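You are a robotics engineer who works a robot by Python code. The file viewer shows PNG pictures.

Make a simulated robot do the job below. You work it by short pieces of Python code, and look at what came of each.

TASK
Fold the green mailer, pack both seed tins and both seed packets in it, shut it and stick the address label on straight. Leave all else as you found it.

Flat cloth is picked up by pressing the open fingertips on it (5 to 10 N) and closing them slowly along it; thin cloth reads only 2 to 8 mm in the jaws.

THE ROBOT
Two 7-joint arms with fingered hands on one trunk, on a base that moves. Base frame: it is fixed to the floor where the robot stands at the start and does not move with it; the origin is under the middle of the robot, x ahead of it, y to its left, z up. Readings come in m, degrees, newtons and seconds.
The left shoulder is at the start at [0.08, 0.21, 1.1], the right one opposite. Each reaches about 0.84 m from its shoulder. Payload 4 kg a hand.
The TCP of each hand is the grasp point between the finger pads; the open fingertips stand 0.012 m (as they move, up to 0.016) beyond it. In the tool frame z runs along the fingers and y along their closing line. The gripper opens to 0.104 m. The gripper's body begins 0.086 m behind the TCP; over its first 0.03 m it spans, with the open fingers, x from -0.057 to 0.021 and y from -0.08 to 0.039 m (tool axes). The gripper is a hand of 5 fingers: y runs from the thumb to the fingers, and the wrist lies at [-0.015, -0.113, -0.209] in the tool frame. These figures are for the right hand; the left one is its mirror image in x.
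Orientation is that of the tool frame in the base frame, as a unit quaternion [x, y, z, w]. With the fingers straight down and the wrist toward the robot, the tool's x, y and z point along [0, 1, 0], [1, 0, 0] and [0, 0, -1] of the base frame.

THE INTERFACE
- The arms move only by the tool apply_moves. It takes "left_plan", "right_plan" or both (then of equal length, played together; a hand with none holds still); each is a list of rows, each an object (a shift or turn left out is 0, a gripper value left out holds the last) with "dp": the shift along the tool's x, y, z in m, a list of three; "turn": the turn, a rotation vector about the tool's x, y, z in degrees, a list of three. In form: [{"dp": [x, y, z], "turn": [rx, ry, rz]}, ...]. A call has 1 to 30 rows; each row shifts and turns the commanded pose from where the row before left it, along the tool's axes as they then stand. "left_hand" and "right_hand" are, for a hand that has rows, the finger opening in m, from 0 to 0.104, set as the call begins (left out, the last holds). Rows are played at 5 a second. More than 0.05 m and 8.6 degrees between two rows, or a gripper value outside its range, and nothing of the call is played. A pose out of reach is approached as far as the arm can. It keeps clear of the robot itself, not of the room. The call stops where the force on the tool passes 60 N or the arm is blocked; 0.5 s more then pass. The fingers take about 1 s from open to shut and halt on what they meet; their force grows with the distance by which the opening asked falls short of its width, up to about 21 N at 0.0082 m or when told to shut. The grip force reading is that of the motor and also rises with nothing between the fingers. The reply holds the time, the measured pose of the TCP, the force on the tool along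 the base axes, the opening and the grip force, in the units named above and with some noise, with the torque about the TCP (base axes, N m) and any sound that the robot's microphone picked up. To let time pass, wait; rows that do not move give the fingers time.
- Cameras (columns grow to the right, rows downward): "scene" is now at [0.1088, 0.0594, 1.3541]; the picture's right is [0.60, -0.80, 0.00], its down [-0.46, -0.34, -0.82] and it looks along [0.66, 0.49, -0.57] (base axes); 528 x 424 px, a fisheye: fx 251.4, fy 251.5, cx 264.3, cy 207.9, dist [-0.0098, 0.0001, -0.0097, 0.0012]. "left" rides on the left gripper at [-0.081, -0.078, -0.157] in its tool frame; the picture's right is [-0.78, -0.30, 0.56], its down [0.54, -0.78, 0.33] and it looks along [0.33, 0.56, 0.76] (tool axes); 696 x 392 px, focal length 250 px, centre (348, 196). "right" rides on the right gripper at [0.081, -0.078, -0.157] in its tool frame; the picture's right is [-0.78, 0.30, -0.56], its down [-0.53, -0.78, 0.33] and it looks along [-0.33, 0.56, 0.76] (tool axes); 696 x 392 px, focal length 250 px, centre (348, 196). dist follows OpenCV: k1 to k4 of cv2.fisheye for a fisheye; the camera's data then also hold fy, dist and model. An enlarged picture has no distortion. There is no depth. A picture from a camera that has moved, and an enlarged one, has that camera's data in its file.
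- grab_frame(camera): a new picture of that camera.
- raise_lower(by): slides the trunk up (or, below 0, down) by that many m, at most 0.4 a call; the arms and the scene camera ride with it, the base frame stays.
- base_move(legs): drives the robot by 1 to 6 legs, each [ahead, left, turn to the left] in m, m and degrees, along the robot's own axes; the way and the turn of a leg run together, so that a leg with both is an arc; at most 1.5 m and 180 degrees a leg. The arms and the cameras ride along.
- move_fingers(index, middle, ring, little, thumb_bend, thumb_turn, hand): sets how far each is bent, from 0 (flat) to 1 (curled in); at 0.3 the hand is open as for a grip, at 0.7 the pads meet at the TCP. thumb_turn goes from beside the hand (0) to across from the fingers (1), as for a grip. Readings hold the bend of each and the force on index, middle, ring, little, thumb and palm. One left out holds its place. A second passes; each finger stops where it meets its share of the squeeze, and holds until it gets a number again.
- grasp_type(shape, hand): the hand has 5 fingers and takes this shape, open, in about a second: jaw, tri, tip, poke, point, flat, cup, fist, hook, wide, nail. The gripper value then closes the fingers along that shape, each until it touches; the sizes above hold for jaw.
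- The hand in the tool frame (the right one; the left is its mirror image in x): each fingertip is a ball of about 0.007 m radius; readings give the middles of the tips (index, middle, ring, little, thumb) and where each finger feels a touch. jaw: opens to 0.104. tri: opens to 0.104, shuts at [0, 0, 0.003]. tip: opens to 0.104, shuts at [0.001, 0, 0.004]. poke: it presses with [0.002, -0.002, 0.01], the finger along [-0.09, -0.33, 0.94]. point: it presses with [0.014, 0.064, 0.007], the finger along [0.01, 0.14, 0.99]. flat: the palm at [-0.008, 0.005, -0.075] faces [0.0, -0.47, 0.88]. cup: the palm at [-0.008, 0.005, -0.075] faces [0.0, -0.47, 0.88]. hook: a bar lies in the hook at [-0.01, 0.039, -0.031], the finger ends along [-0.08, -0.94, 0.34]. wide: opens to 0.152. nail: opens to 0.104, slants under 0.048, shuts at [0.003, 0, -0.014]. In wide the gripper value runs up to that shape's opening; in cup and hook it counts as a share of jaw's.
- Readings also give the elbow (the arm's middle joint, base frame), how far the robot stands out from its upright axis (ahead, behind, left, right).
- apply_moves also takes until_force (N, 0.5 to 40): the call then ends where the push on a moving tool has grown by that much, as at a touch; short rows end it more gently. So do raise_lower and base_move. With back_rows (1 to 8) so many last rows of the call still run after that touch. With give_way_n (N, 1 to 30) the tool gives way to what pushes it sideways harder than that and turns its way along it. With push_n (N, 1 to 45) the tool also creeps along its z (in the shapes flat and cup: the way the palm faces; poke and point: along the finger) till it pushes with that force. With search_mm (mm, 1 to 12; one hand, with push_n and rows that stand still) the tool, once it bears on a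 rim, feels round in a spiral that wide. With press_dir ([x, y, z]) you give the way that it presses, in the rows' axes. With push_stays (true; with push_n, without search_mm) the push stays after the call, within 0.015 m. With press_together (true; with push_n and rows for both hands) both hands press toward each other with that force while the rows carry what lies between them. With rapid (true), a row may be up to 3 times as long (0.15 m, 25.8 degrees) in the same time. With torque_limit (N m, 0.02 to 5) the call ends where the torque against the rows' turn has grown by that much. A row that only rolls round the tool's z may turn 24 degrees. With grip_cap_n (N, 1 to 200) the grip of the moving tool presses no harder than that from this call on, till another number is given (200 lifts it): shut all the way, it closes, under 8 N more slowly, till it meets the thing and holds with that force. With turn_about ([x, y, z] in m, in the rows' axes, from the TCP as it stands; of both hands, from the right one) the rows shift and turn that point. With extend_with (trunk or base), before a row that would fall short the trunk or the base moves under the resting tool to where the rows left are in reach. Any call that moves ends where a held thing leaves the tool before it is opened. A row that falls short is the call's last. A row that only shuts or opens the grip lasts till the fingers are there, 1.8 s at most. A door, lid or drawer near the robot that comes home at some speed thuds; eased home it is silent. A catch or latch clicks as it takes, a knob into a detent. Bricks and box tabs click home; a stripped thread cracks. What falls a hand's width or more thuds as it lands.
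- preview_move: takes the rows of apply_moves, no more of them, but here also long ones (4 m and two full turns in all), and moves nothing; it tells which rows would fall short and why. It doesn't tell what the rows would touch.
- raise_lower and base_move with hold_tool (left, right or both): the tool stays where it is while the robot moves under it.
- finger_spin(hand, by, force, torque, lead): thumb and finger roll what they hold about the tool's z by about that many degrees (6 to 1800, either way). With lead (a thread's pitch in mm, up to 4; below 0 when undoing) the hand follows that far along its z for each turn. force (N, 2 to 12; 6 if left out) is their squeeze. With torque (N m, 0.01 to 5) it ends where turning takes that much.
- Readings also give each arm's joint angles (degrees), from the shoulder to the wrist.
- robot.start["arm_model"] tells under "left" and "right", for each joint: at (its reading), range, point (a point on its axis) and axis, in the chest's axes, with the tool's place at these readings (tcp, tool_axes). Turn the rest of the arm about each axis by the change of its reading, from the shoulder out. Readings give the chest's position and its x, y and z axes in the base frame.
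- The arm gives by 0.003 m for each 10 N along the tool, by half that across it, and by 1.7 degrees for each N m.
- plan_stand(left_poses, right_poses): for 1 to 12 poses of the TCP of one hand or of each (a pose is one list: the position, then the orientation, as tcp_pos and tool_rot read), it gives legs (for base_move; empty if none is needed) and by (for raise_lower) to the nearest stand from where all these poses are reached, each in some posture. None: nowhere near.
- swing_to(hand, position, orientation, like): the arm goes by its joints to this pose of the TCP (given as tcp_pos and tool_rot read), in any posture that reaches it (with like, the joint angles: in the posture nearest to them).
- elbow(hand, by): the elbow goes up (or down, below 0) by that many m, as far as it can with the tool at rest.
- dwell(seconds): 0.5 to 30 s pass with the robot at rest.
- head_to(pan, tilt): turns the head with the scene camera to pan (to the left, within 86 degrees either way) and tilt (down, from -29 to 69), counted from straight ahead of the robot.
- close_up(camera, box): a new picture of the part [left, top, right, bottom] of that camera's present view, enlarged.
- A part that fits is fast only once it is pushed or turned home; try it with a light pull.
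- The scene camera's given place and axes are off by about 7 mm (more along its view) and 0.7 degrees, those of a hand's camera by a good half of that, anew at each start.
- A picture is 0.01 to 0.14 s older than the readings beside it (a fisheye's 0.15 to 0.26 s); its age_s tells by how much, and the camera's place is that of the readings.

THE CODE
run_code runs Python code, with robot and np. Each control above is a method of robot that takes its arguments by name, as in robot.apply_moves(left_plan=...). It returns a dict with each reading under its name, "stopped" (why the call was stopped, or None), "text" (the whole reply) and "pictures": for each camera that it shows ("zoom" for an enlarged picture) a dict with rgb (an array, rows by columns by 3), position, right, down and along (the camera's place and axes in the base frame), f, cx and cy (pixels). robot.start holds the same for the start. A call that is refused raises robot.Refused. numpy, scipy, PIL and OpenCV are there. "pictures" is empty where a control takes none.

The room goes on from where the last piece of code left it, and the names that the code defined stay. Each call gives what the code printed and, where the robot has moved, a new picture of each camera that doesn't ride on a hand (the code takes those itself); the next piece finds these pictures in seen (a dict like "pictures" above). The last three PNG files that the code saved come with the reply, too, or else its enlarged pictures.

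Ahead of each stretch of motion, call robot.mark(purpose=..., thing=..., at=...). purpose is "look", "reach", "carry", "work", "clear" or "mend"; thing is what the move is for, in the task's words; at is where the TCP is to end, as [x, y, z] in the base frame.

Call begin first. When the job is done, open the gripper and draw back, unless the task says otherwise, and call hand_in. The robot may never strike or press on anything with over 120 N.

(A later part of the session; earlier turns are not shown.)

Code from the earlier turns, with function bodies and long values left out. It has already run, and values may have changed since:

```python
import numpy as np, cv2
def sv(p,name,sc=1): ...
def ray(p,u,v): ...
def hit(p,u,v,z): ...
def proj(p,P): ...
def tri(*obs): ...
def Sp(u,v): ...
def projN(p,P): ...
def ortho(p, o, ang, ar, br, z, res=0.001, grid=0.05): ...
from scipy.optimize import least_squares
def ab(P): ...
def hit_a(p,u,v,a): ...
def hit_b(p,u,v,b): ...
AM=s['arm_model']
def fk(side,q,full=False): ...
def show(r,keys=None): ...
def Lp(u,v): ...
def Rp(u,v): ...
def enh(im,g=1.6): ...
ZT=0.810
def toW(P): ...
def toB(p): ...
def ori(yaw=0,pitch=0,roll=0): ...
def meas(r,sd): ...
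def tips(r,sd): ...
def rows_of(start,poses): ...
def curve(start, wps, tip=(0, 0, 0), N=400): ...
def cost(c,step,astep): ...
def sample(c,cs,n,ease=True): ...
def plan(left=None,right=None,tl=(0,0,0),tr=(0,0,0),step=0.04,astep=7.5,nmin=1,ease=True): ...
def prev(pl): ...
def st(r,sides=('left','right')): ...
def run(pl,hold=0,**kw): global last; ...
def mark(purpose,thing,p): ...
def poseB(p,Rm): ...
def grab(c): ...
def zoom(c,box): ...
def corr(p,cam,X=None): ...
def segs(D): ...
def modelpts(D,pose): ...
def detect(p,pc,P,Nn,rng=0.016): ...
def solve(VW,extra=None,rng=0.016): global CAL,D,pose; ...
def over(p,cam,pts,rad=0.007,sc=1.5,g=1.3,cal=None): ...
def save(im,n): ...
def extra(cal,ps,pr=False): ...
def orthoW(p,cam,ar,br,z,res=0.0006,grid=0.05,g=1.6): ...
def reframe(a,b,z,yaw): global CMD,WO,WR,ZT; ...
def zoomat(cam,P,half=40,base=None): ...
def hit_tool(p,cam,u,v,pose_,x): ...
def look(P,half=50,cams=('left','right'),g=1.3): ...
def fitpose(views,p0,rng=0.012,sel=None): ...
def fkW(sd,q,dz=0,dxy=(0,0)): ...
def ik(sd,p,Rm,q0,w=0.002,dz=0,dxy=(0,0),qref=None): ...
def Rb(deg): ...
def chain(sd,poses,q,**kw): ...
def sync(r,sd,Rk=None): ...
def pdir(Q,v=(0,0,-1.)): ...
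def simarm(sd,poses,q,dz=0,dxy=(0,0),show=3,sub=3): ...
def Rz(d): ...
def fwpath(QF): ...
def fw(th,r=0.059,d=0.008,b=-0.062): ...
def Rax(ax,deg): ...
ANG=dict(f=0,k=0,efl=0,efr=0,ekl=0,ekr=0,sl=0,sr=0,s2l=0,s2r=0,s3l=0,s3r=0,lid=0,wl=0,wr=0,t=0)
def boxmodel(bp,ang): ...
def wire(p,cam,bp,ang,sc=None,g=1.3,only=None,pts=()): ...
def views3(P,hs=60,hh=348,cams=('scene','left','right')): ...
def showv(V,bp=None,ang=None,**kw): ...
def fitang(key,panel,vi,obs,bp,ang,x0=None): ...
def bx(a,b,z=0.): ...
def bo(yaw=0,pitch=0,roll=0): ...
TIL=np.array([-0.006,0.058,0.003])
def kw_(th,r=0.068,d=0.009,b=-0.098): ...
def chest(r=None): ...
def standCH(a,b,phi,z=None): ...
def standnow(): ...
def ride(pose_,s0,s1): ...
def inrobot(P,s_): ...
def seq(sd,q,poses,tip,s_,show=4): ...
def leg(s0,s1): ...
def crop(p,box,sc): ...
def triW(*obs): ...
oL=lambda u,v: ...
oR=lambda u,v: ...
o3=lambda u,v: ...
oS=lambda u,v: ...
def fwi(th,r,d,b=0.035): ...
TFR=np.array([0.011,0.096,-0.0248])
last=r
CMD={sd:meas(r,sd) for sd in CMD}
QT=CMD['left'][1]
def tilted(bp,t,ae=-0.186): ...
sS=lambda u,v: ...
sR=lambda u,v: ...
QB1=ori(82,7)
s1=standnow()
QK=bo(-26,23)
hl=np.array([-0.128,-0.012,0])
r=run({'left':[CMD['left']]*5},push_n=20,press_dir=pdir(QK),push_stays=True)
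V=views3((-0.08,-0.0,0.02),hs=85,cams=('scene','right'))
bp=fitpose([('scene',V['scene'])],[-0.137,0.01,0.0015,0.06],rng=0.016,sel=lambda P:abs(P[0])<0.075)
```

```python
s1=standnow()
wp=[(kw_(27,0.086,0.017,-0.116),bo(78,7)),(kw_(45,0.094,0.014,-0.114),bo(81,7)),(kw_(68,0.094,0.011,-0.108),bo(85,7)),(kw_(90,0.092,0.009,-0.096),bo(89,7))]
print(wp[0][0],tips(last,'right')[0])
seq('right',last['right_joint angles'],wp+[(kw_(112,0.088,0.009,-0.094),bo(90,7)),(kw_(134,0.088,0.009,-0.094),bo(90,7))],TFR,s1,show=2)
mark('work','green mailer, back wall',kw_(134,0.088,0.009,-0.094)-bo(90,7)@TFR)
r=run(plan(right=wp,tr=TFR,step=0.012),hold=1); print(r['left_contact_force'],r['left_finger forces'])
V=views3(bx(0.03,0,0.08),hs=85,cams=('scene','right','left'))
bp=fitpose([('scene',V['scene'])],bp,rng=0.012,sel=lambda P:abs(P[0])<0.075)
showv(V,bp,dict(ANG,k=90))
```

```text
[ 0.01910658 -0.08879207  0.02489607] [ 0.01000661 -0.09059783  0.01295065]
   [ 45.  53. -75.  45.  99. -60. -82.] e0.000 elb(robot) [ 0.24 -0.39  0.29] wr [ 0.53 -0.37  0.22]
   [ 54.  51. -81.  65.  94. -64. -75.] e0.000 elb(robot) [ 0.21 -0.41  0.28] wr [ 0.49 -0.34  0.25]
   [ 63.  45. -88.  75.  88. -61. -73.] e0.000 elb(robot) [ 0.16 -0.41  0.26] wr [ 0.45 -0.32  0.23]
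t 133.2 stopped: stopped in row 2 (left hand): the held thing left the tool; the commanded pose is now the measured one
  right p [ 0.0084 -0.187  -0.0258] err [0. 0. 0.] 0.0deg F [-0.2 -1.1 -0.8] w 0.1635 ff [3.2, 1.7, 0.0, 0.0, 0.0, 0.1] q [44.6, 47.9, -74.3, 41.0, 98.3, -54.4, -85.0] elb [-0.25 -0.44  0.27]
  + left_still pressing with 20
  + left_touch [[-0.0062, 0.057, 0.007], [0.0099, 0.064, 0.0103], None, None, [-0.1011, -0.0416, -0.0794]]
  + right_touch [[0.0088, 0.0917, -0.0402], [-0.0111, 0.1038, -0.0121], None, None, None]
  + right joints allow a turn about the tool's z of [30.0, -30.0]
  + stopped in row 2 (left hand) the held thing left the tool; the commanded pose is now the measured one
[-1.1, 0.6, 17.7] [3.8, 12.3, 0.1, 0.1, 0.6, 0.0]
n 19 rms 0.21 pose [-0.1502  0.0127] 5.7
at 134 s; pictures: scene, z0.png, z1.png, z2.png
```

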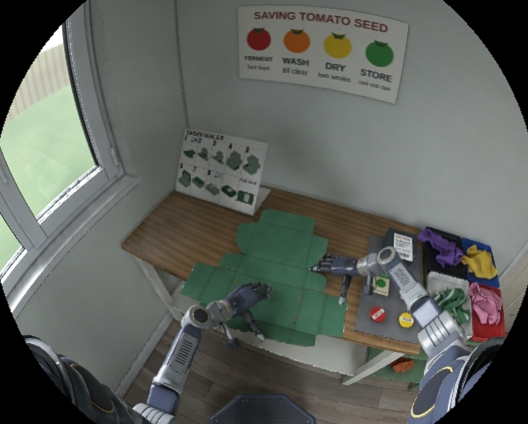

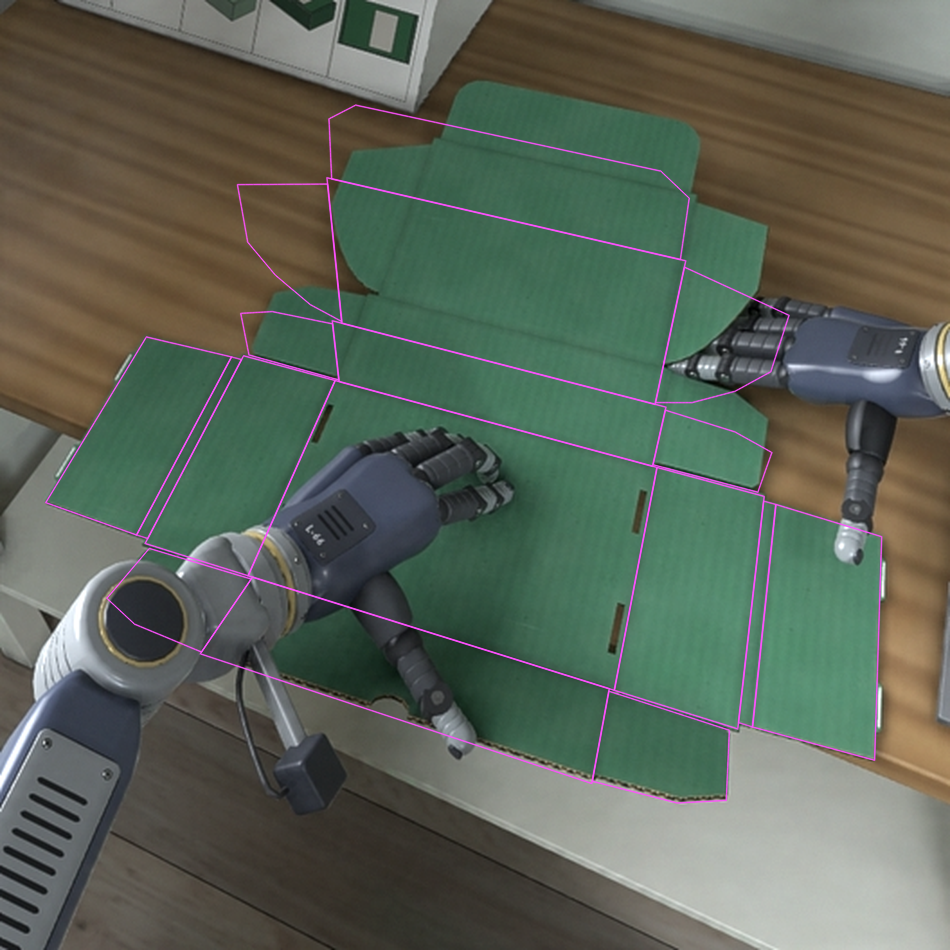

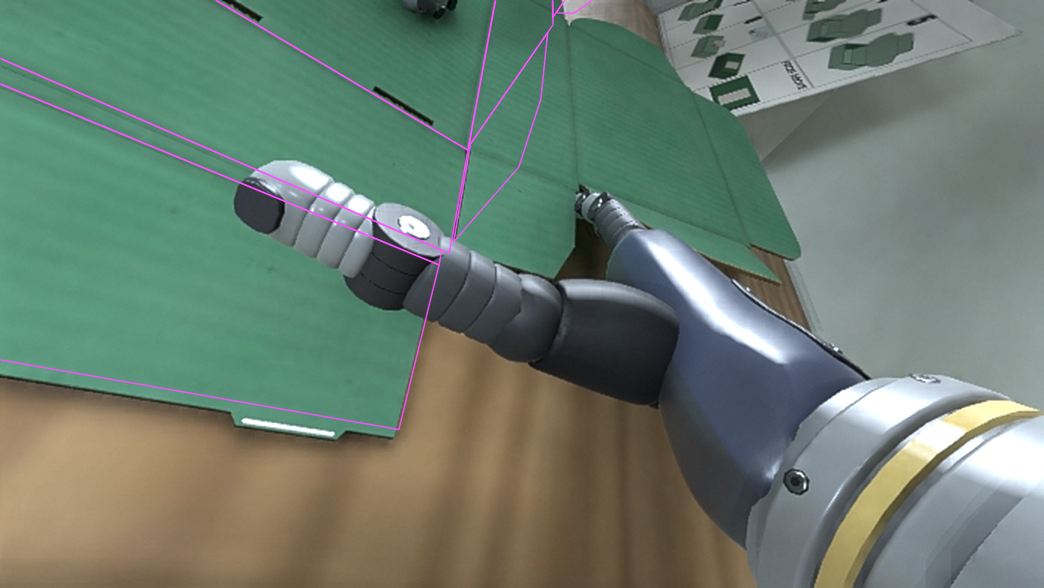

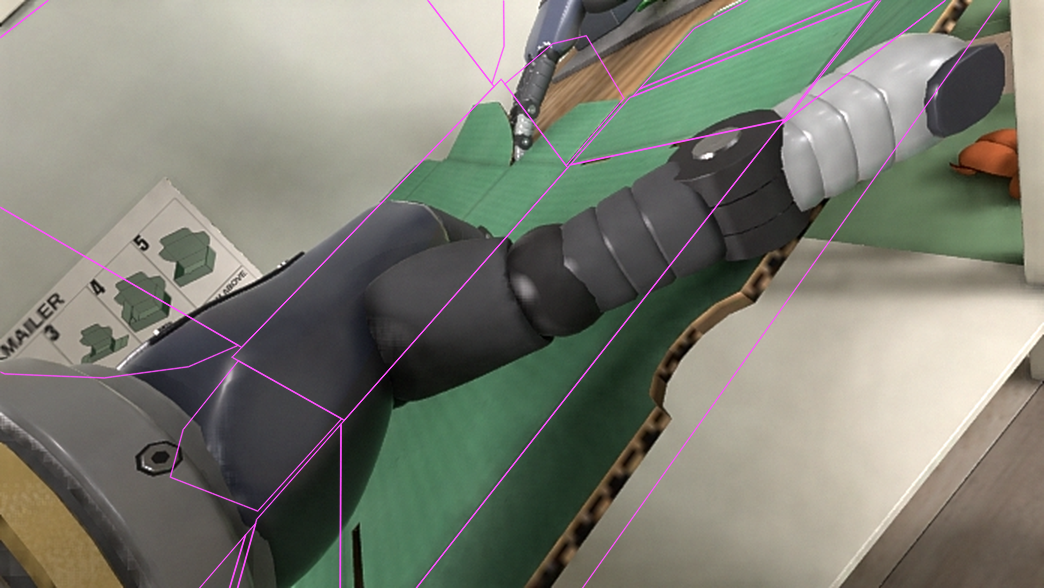

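```python
CMD['right']=(meas(last,'right')[0]+[0,0,0.002],QB1)
wp=[(kw_(28,0.077,0.0115,-0.118),bo(78,7)),(kw_(45,0.077,0.011,-0.118),bo(81,7)),(kw_(70,0.077,0.0105,-0.115),bo(86,7)),(kw_(92,0.077,0.0095,-0.098),bo(90,7))]
r=run(plan(right=wp,tr=TFR,step=0.011),hold=1); print(r['left_contact_force'],r['left_finger forces'])
V=views3(bx(0.03,0,0.08),hs=85,cams=('scene','right','left'))
bp=fitpose([('scene',V['scene'])],bp,rng=0.012,sel=lambda P:abs(P[0])<0.075)
showv(V,bp,dict(ANG,k=90))
```

```text
t 136.5 stopped: None
  right p [-0.0365 -0.1706  0.0412] err [ 2.9 -3.1 -0.8] 1.3deg F [ 4.9 -8.7 -2.9] w 0.1609 ff [10.0, 0.0, 0.0, 0.0, 0.0, 0.0] q [51.2, 51.2, -79.2, 58.9, 94.9, -64.1, -78.9] elb [-0.26 -0.46  0.29]
  + left_still pressing with 20
  + left_touch [[-0.0079, 0.0599, 0.0054], [0.0115, 0.0663, 0.0095], [0.0279, 0.0574, 0.0058], None, [-0.0992, -0.0421, -0.0803]]
  + right_touch [[0.0093, 0.0964, -0.0233], None, None, None, None]
  + right joints allow a turn about the tool's z of [240.0, -90.0]
[-3.8, 6.1, 18.3] [4.3, 13.9, 0.6, 0.1, 0.6, 0.0]
n 6 rms 0.26 pose [-0.1153  0.027 ] 6.17
at 137 s; pictures: scene, z0.png, z1.png, z2.png
```

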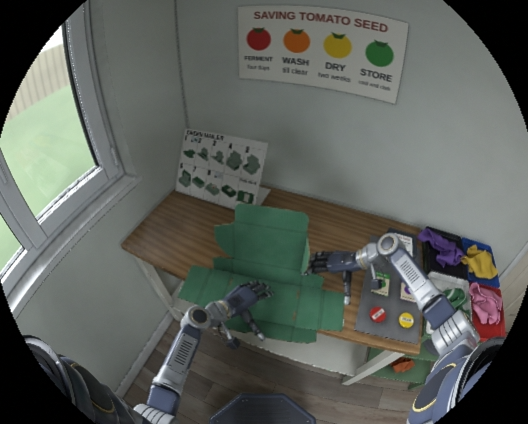

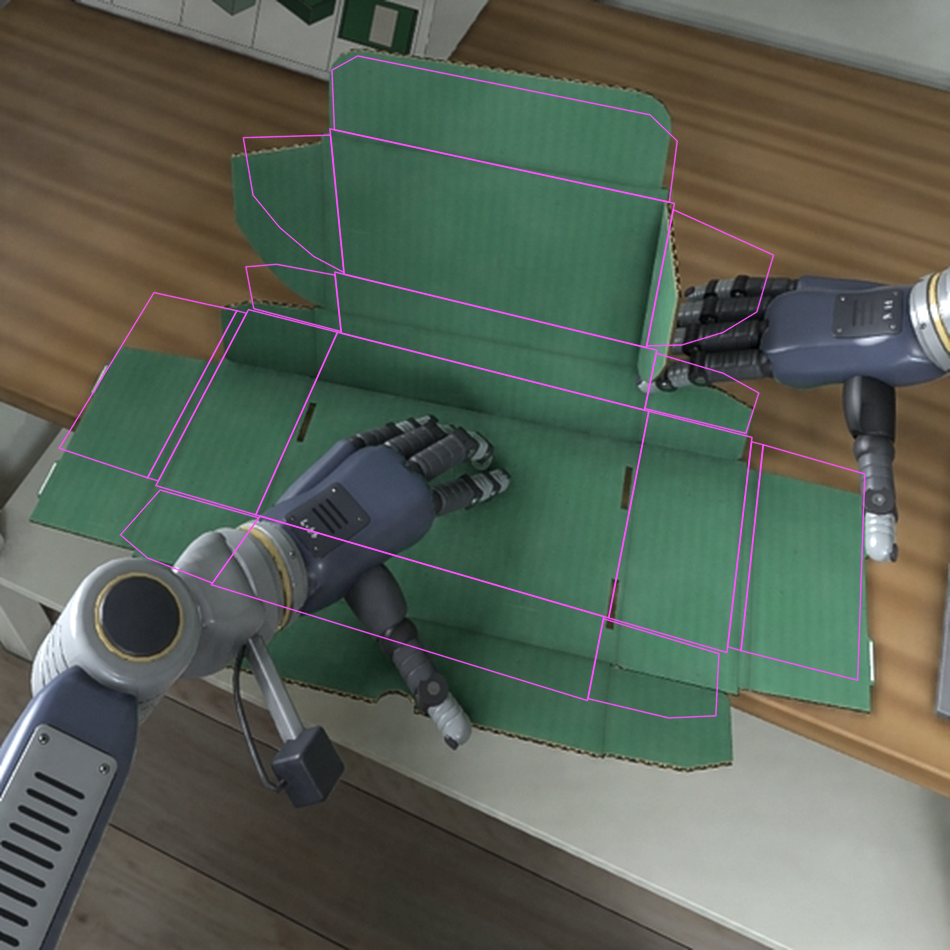

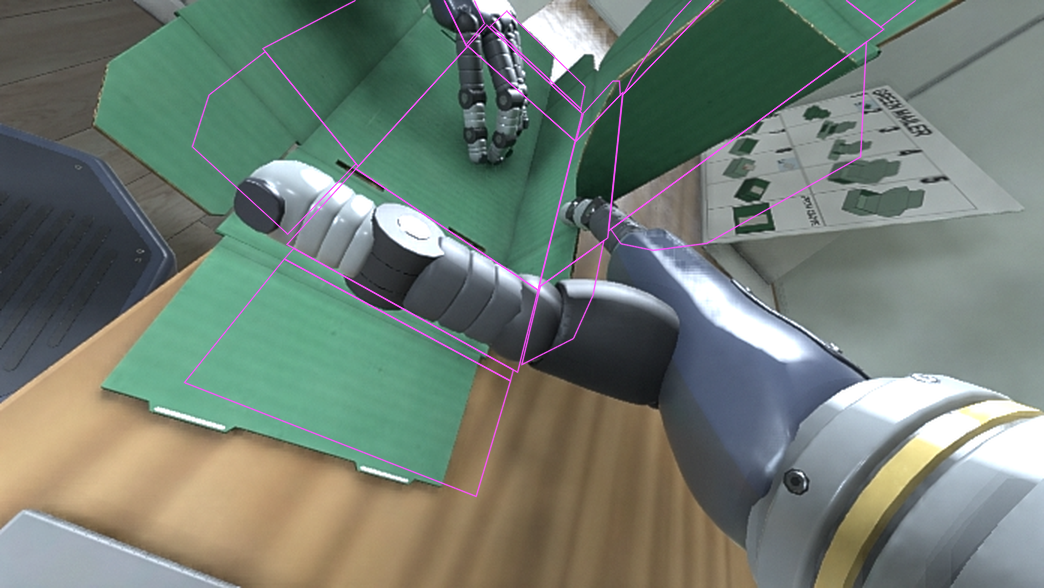

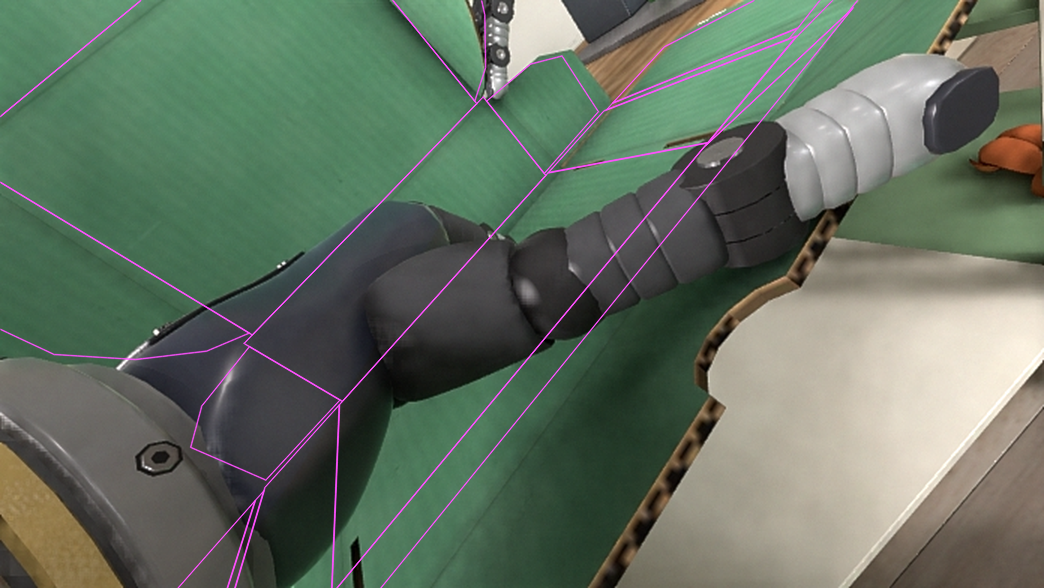

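```python
SL={'kl':(0.0385,0.1113),'kr':(0.0385,-0.1113),'fl':(-0.0385,0.1113),'fr':(-0.0385,-0.1113),'Lf':(-0.0685,0.2648),'Lk':(0.0685,0.2648),'Rf':(-0.0685,-0.2648),'Rk':(0.0685,-0.2648)}
def px(V,c,u,v):
    sc=1.8 if c=='scene' else 1.5; return (c,V[c],u/sc-.5,v/sc-.5)
def fitpts(obs,bp0):
    H=[(np.array(SL[k] if isinstance(k,str) else k),toW(hit(corr(p,c),u,v,ZT+0.0015))[:2]) for k,(c,p,u,v) in obs]
    def res(x): return np.concatenate([x[:2]+Rz(np.degrees(x[2]))[:2,:2]@m-h for m,h in H])*1000
    so=least_squares(res,[bp0[0],bp0[1],bp0[3]]); print('pose',so.x[:2].round(4),np.degrees(so.x[2]).round(2),'res',so.fun.round(1)); return np.array([so.x[0],so.x[1],0.0015,so.x[2]])
def inbox(P): return Rz(-np.degrees(bp[3]))@(np.array(P)-[bp[0],bp[1],0])
bp=fitpts([('kl',px(V,'scene',306,422)),('kr',px(V,'scene',627,487)),('fr',px(V,'scene',613,603)),('Lf',px(V,'scene',30,521)),('Rf',px(V,'scene',869,711)),('Rk',px(V,'scene',866,491))],bp)
print([inbox(t).round(3) for t in tips(last,'right')]); print([inbox(t).round(3) for t in tips(last,'left')])
ANG['k']=fitang('k','back',2,[px(V,'scene',326,311)],bp,dict(ANG,k=70))
ANG['lid']=fitang('lid','lid',2,[px(V,'scene',323,143)],bp,ANG)
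ANG['wr']=80
V2=views3(tips(last,'right')[0],hs=25,hh=70); showv(V2,bp,ANG)
```

```text
pose [-0.1477  0.0191] 10.13 res [ 0.  -1.5 -0.3  0.   1.2  0.2  0.4 -0.1  1.2 -1.  -2.5  2.4]
[array([ 0.073, -0.118,  0.072]), array([ 0.095, -0.101,  0.077]), array([ 0.118, -0.115,  0.075]), array([ 0.136, -0.141,  0.087]), array([-0.036, -0.245,  0.121])]
[array([ 0.019, -0.031,  0.006]), array([ 0.034, -0.016,  0.006]), array([0.039, 0.   , 0.007]), array([0.04 , 0.023, 0.023]), array([-0.144, -0.038,  0.042])]
k [82.4] res mm 7.3
lid [-0.7] res mm 2.3
at 137 s; pictures: z0.png, z1.png, z2.png
```

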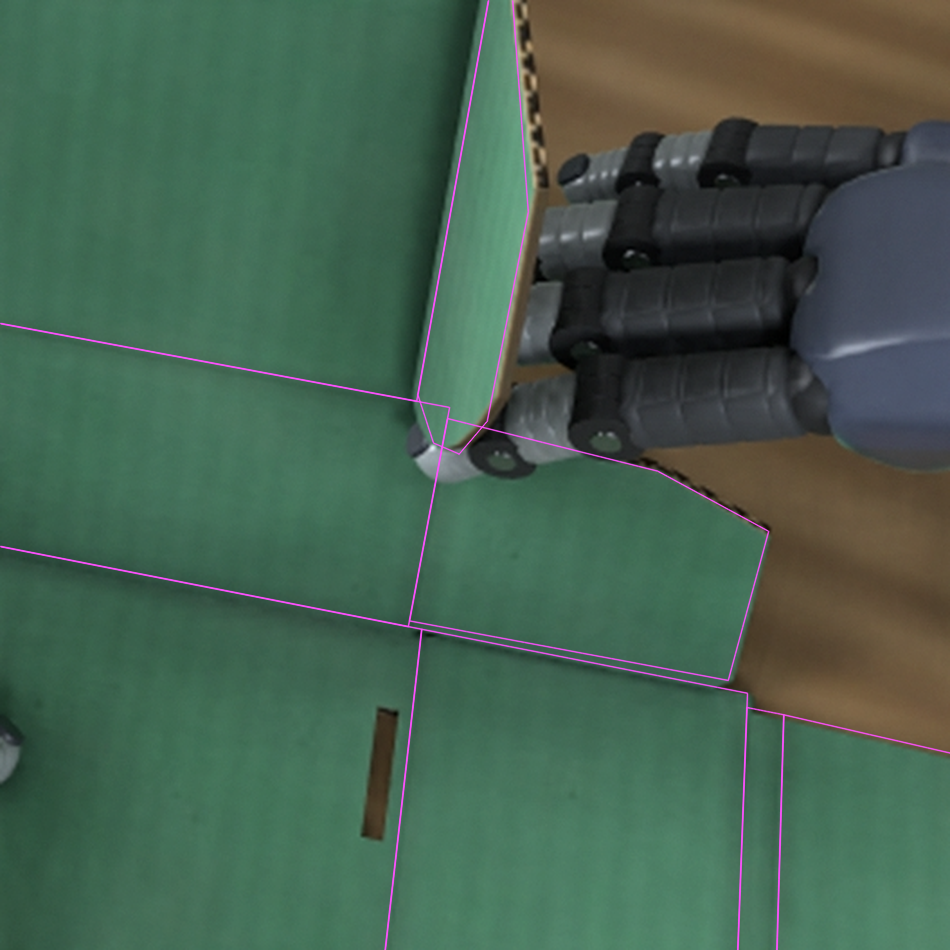

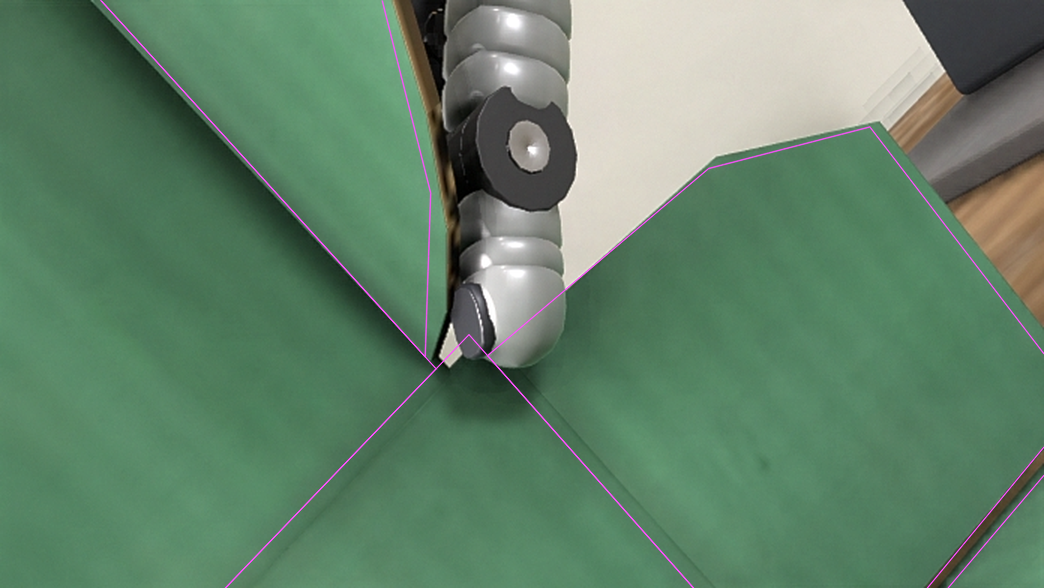

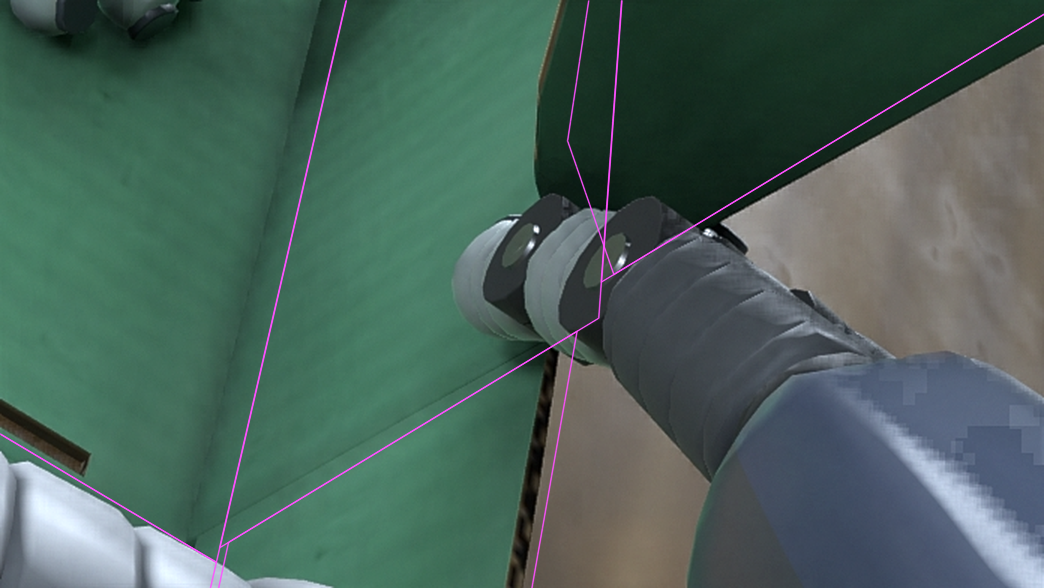

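```python
sync(last,'right',CMD['right'][1]); Qc=CMD['right'][1]
mark('mend','green mailer, back wall (finger caught in the notch)',bx(0.148,-0.15,0.016)-Qc@TFR)
r=run(plan(right=[(bx(0.076,-0.129,0.075),Qc),(kw_(70,0.080,0.004,-0.138),bo(80,8)),(kw_(45,0.081,0.008,-0.146),bo(76,10)),(bx(0.150,-0.152,0.018),bo(74,13))],tr=TFR,step=0.012),hold=1)
print([inbox(t).round(3) for t in tips(last,'right')])
V=views3(bx(0.03,-0.03,0.04),hs=85,cams=('scene','right','left')); showv(V,bp,dict(ANG,k=35,wr=35))
```

```text
t 137.5 stopped: stopped in row 2 (left hand): the held thing left the tool; the commanded pose is now the measured one
  right p [-0.0342 -0.1749  0.04  ] err [0. 0. 0.] 0.0deg F [ 3.4 -4.9 -4.7] w 0.1635 ff [7.0, 0.1, 0.1, 0.0, 0.0, 0.0] q [51.2, 51.3, -79.2, 58.7, 94.4, -64.1, -78.5] elb [-0.26 -0.47  0.29]
  + left_still pressing with 20
  + left_touch [[-0.0028, 0.0573, 0.0062], [0.0111, 0.0636, 0.0103], None, None, [-0.0941, -0.0425, -0.081]]
  + right_touch [[0.0061, 0.0976, -0.0272], None, None, None, None]
  + right joints allow a turn about the tool's z of [240.0, -90.0]
  + stopped in row 2 (left hand) the held thing left the tool; the commanded pose is now the measured one
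[array([ 0.079, -0.12 ,  0.071]), array([ 0.099, -0.11 ,  0.07 ]), array([ 0.12 , -0.12 ,  0.073]), array([ 0.137, -0.145,  0.085]), array([-0.035, -0.248,  0.121])]
at 138 s; pictures: scene, z0.png, z1.png, z2.png
```

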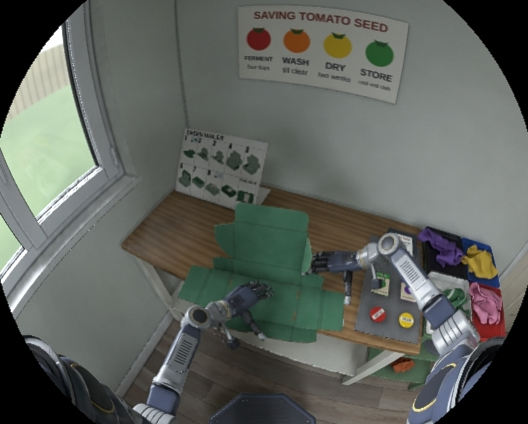

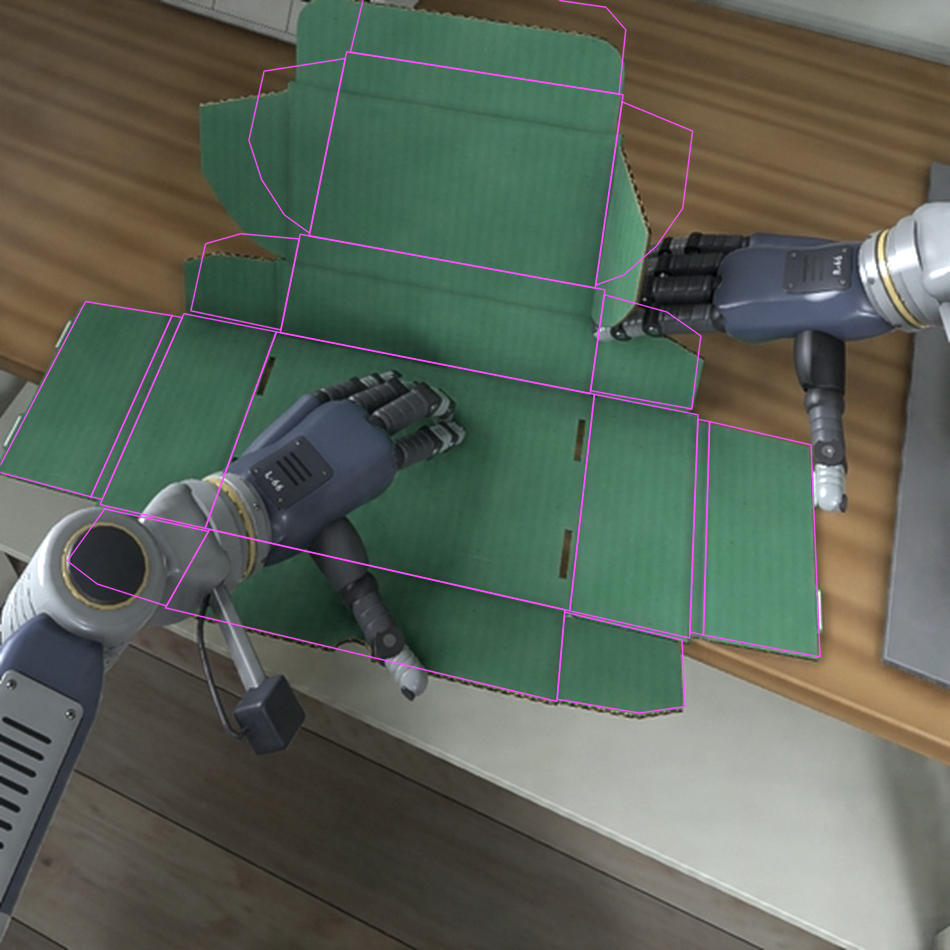

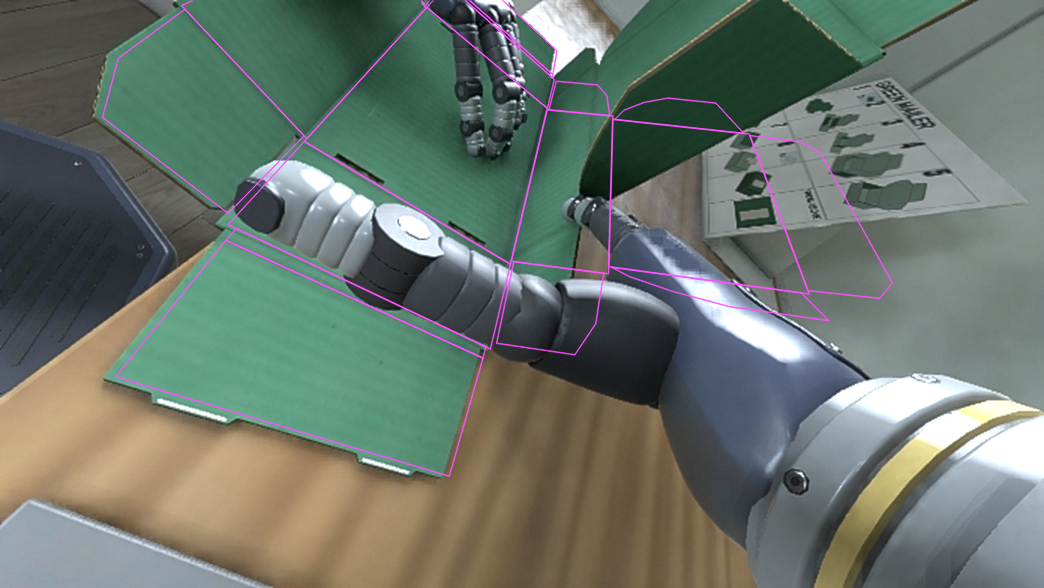

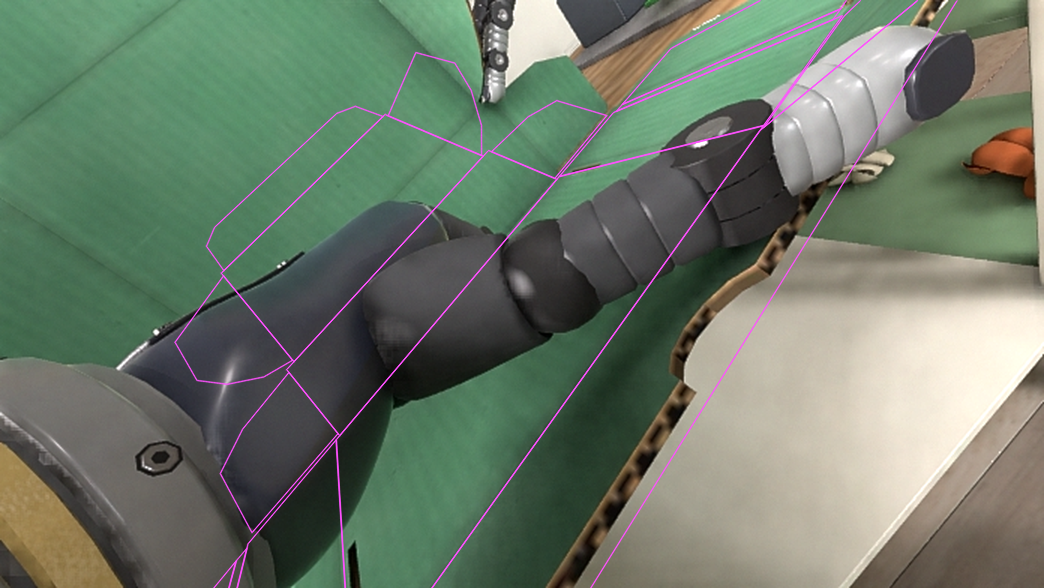

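```python
sync(last,'right',CMD['right'][1])
r=run(plan(right=[(bx(0.080,-0.131,0.074),Qc),(kw_(68,0.080,0.004,-0.138),bo(80,8)),(kw_(45,0.081,0.008,-0.146),bo(76,10)),(bx(0.150,-0.152,0.018),bo(74,13))],tr=TFR,step=0.012),hold=1)
print([inbox(t).round(3) for t in tips(last,'right')])
V=views3(bx(0.03,-0.03,0.04),hs=85,cams=('scene','right','left')); showv(V,bp,dict(ANG,k=35,wr=35))
```

```text
t 141.3 stopped: None
  right p [ 0.0273 -0.1911 -0.0287] err [-1.3  1.6 -0.9] 0.6deg F [-0.  -0.1 -0.6] w 0.1628 ff [0.1, 0.0, 0.1, 0.0, 0.1, 0.1] q [35.6, 49.9, -62.4, 22.3, 107.2, -62.3, -103.9] elb [-0.24 -0.41  0.28]
  + left_still pressing with 20
  + left_touch [[-0.0035, 0.0581, 0.0058], [0.0121, 0.0646, 0.0093], [0.0282, 0.0568, 0.0059], None, [-0.098, -0.0397, -0.0789]]
  + right joints allow a turn about the tool's z of [40.0, -10.0]
[array([ 0.147, -0.151,  0.018]), array([ 0.172, -0.146,  0.014]), array([ 0.191, -0.16 ,  0.016]), array([ 0.203, -0.189,  0.025]), array([ 0.015, -0.265,  0.045])]
at 141 s; pictures: scene, z0.png, z1.png, z2.png
```

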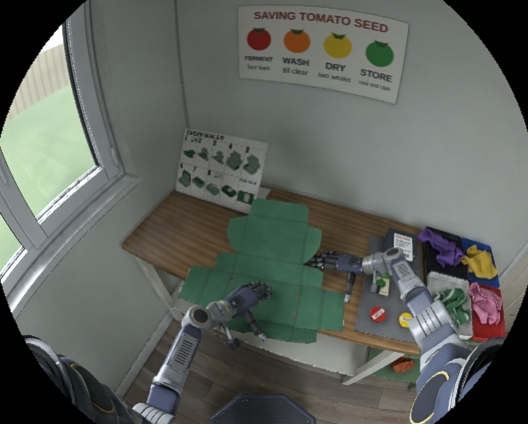

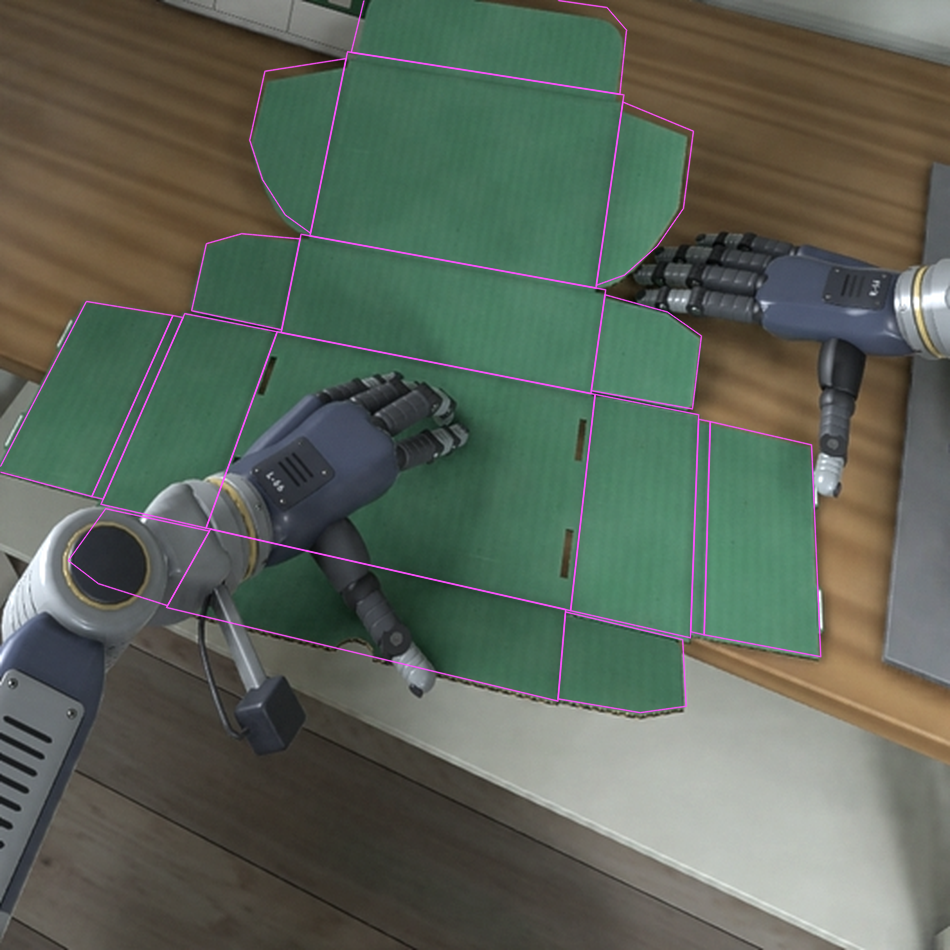

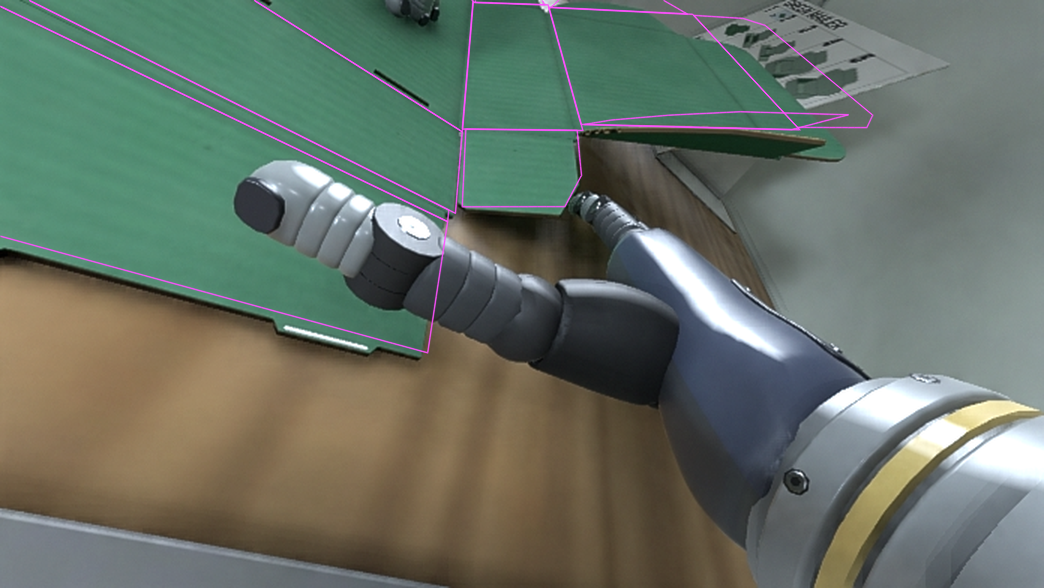

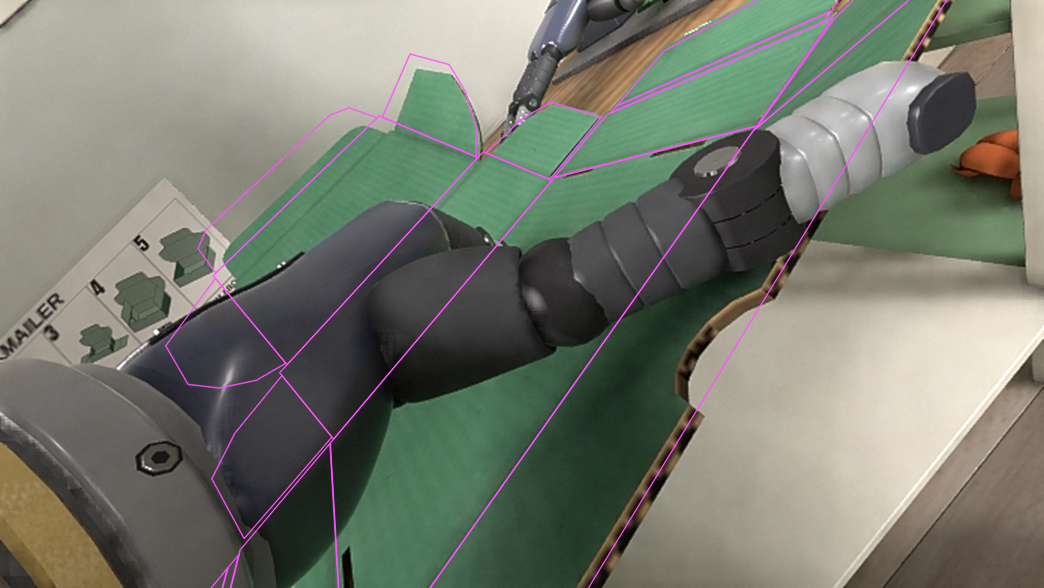

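```python
import inspect
ANG.update(k=34,wr=35,f=30,lid=-3)
V=views3(bx(0.0,0.0,0.03),hs=130)
showv(V,bp,ANG)
```

```text
at 141 s; pictures: z0.png, z1.png, z2.png
```

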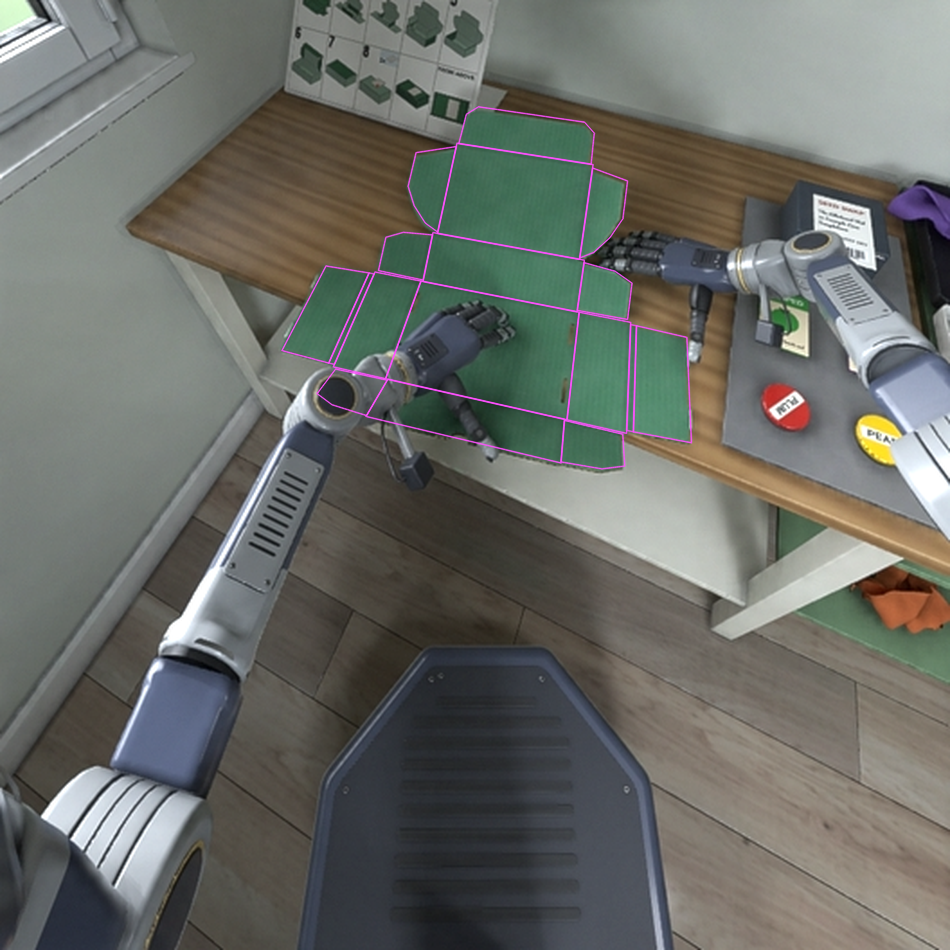

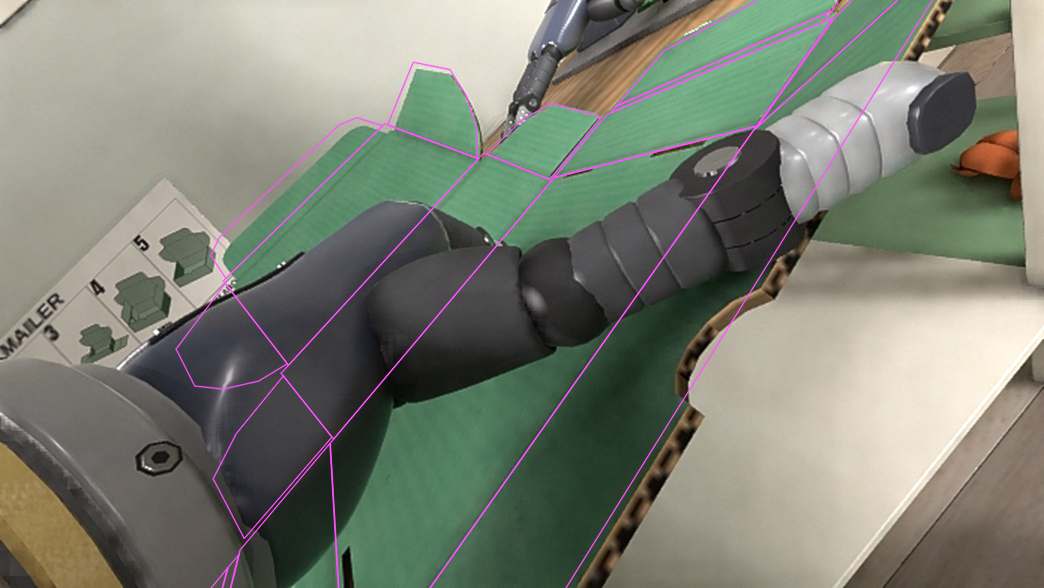

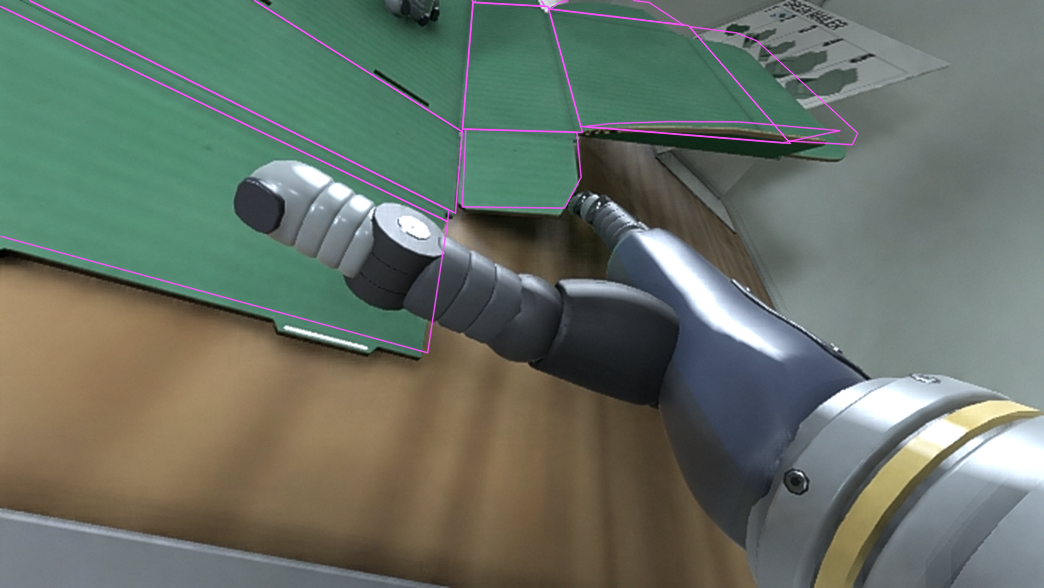

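```python
V=views3(bx(0.1,-0.05,0.05),hs=90)
ANG.update(k=30,lid=-3)
TL_=np.array(last['left_fingertips']); TR_=np.array(last['right_fingertips'])
print('L tips now',[inbox(t).round(3) for t in tips(last,'left')])
print('R tips now',[inbox(t).round(3) for t in tips(last,'right')])
def tipsat(T,i,P,Q): return [inbox(P+Q@(t-T[i])).round(3) for t in T]
for yw,pt in ((-26,23),(-26,20),(-26,17),(-20,20)):
    print(yw,pt,tipsat(TL_,0,bx(0.010,-0.052,0.0085),bo(yw,pt)))
for th,yw,pt,b in ((30,76,13,-0.15),(45,82,13,-0.12),(60,88,13,-0.097),(90,92,13,-0.092),(133,95,13,-0.092)):
    print(th,tipsat(TR_,0,kw_(th,0.056,0.009,b),bo(yw,pt)))
wps=[(kw_(th,0.056,0.009,b),bo(yw,pt)) for th,yw,pt,b in ((30,76,13,-0.125),(45,80,13,-0.10),(60,84,13,-0.095),(90,90,13,-0.092),(110,92,13,-0.092),(133,92,13,-0.092))]
q=seq('right',np.array(last['right_joint angles']),wps,TFR,standnow(),show=2)
print(AM['right']['range'])
showv(V,bp,ANG)
```

```text
L tips now [array([ 0.018, -0.031,  0.006]), array([ 0.03 , -0.018,  0.008]), array([ 0.036, -0.006,  0.01 ]), array([0.038, 0.018, 0.024]), array([-0.146, -0.042,  0.042])]
R tips now [array([ 0.147, -0.151,  0.018]), array([ 0.172, -0.146,  0.014]), array([ 0.191, -0.16 ,  0.016]), array([ 0.203, -0.189,  0.025]), array([ 0.015, -0.265,  0.045])]
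-26 23 [array([ 0.01 , -0.052,  0.008]), array([ 0.02 , -0.037,  0.01 ]), array([ 0.024, -0.023,  0.011]), array([ 0.022, -0.001,  0.027]), array([-0.148, -0.092,  0.051])]
-26 20 [array([ 0.01 , -0.052,  0.008]), array([ 0.02 , -0.037,  0.01 ]), array([ 0.024, -0.023,  0.011]), array([ 0.022, -0.001,  0.027]), array([-0.145, -0.093,  0.057])]
-26 17 [array([ 0.01 , -0.052,  0.008]), array([ 0.02 , -0.037,  0.01 ]), array([ 0.024, -0.023,  0.011]), array([ 0.023, -0.001,  0.028]), array([-0.143, -0.094,  0.064])]
-20 20 [array([ 0.01 , -0.052,  0.008]), array([ 0.018, -0.036,  0.01 ]), array([ 0.021, -0.022,  0.011]), array([0.017, 0.   , 0.027]), array([-0.14 , -0.109,  0.057])]
30 [array([ 0.127, -0.15 ,  0.021]), array([ 0.152, -0.145,  0.018]), array([ 0.172, -0.158,  0.02 ]), array([ 0.185, -0.187,  0.029]), array([-0.001, -0.268,  0.05 ])]
45 [array([ 0.12 , -0.12 ,  0.034]), array([ 0.144, -0.112,  0.031]), array([ 0.165, -0.124,  0.033]), array([ 0.182, -0.151,  0.042]), array([ 0.005, -0.251,  0.063])]
60 [array([ 0.11 , -0.097,  0.045]), array([ 0.133, -0.087,  0.041]), array([ 0.155, -0.096,  0.044]), array([ 0.174, -0.121,  0.053]), array([ 0.009, -0.239,  0.073])]
90 [array([ 0.084, -0.092,  0.057]), array([ 0.106, -0.08 ,  0.053]), array([ 0.128, -0.088,  0.056]), array([ 0.149, -0.112,  0.065]), array([-0.007, -0.241,  0.085])]
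133 [array([ 0.043, -0.092,  0.048]), array([ 0.064, -0.079,  0.044]), array([ 0.087, -0.085,  0.047]), array([ 0.109, -0.108,  0.056]), array([-0.04 , -0.245,  0.076])]
   [ 37.  48. -66.  34. 103. -61. -97.] e0.000 elb(robot) [ 0.25 -0.35  0.27] wr [ 0.53 -0.35  0.17]
   [ 41.  48. -71.  44. 101. -69. -97.] e0.000 elb(robot) [ 0.24 -0.37  0.27] wr [ 0.52 -0.34  0.19]
   [ 45.  45. -72.  48.  99. -68. -96.] e0.000 elb(robot) [ 0.22 -0.37  0.26] wr [ 0.51 -0.34  0.18]
[[-107.0, 107.0], [-66.0, 124.0], [-147.0, 147.0], [2.0, 147.0], [-164.0, 164.0], [-115.0, 115.0], [-172.0, 172.0]]
at 141 s; pictures: z0.png, z1.png, z2.png
```

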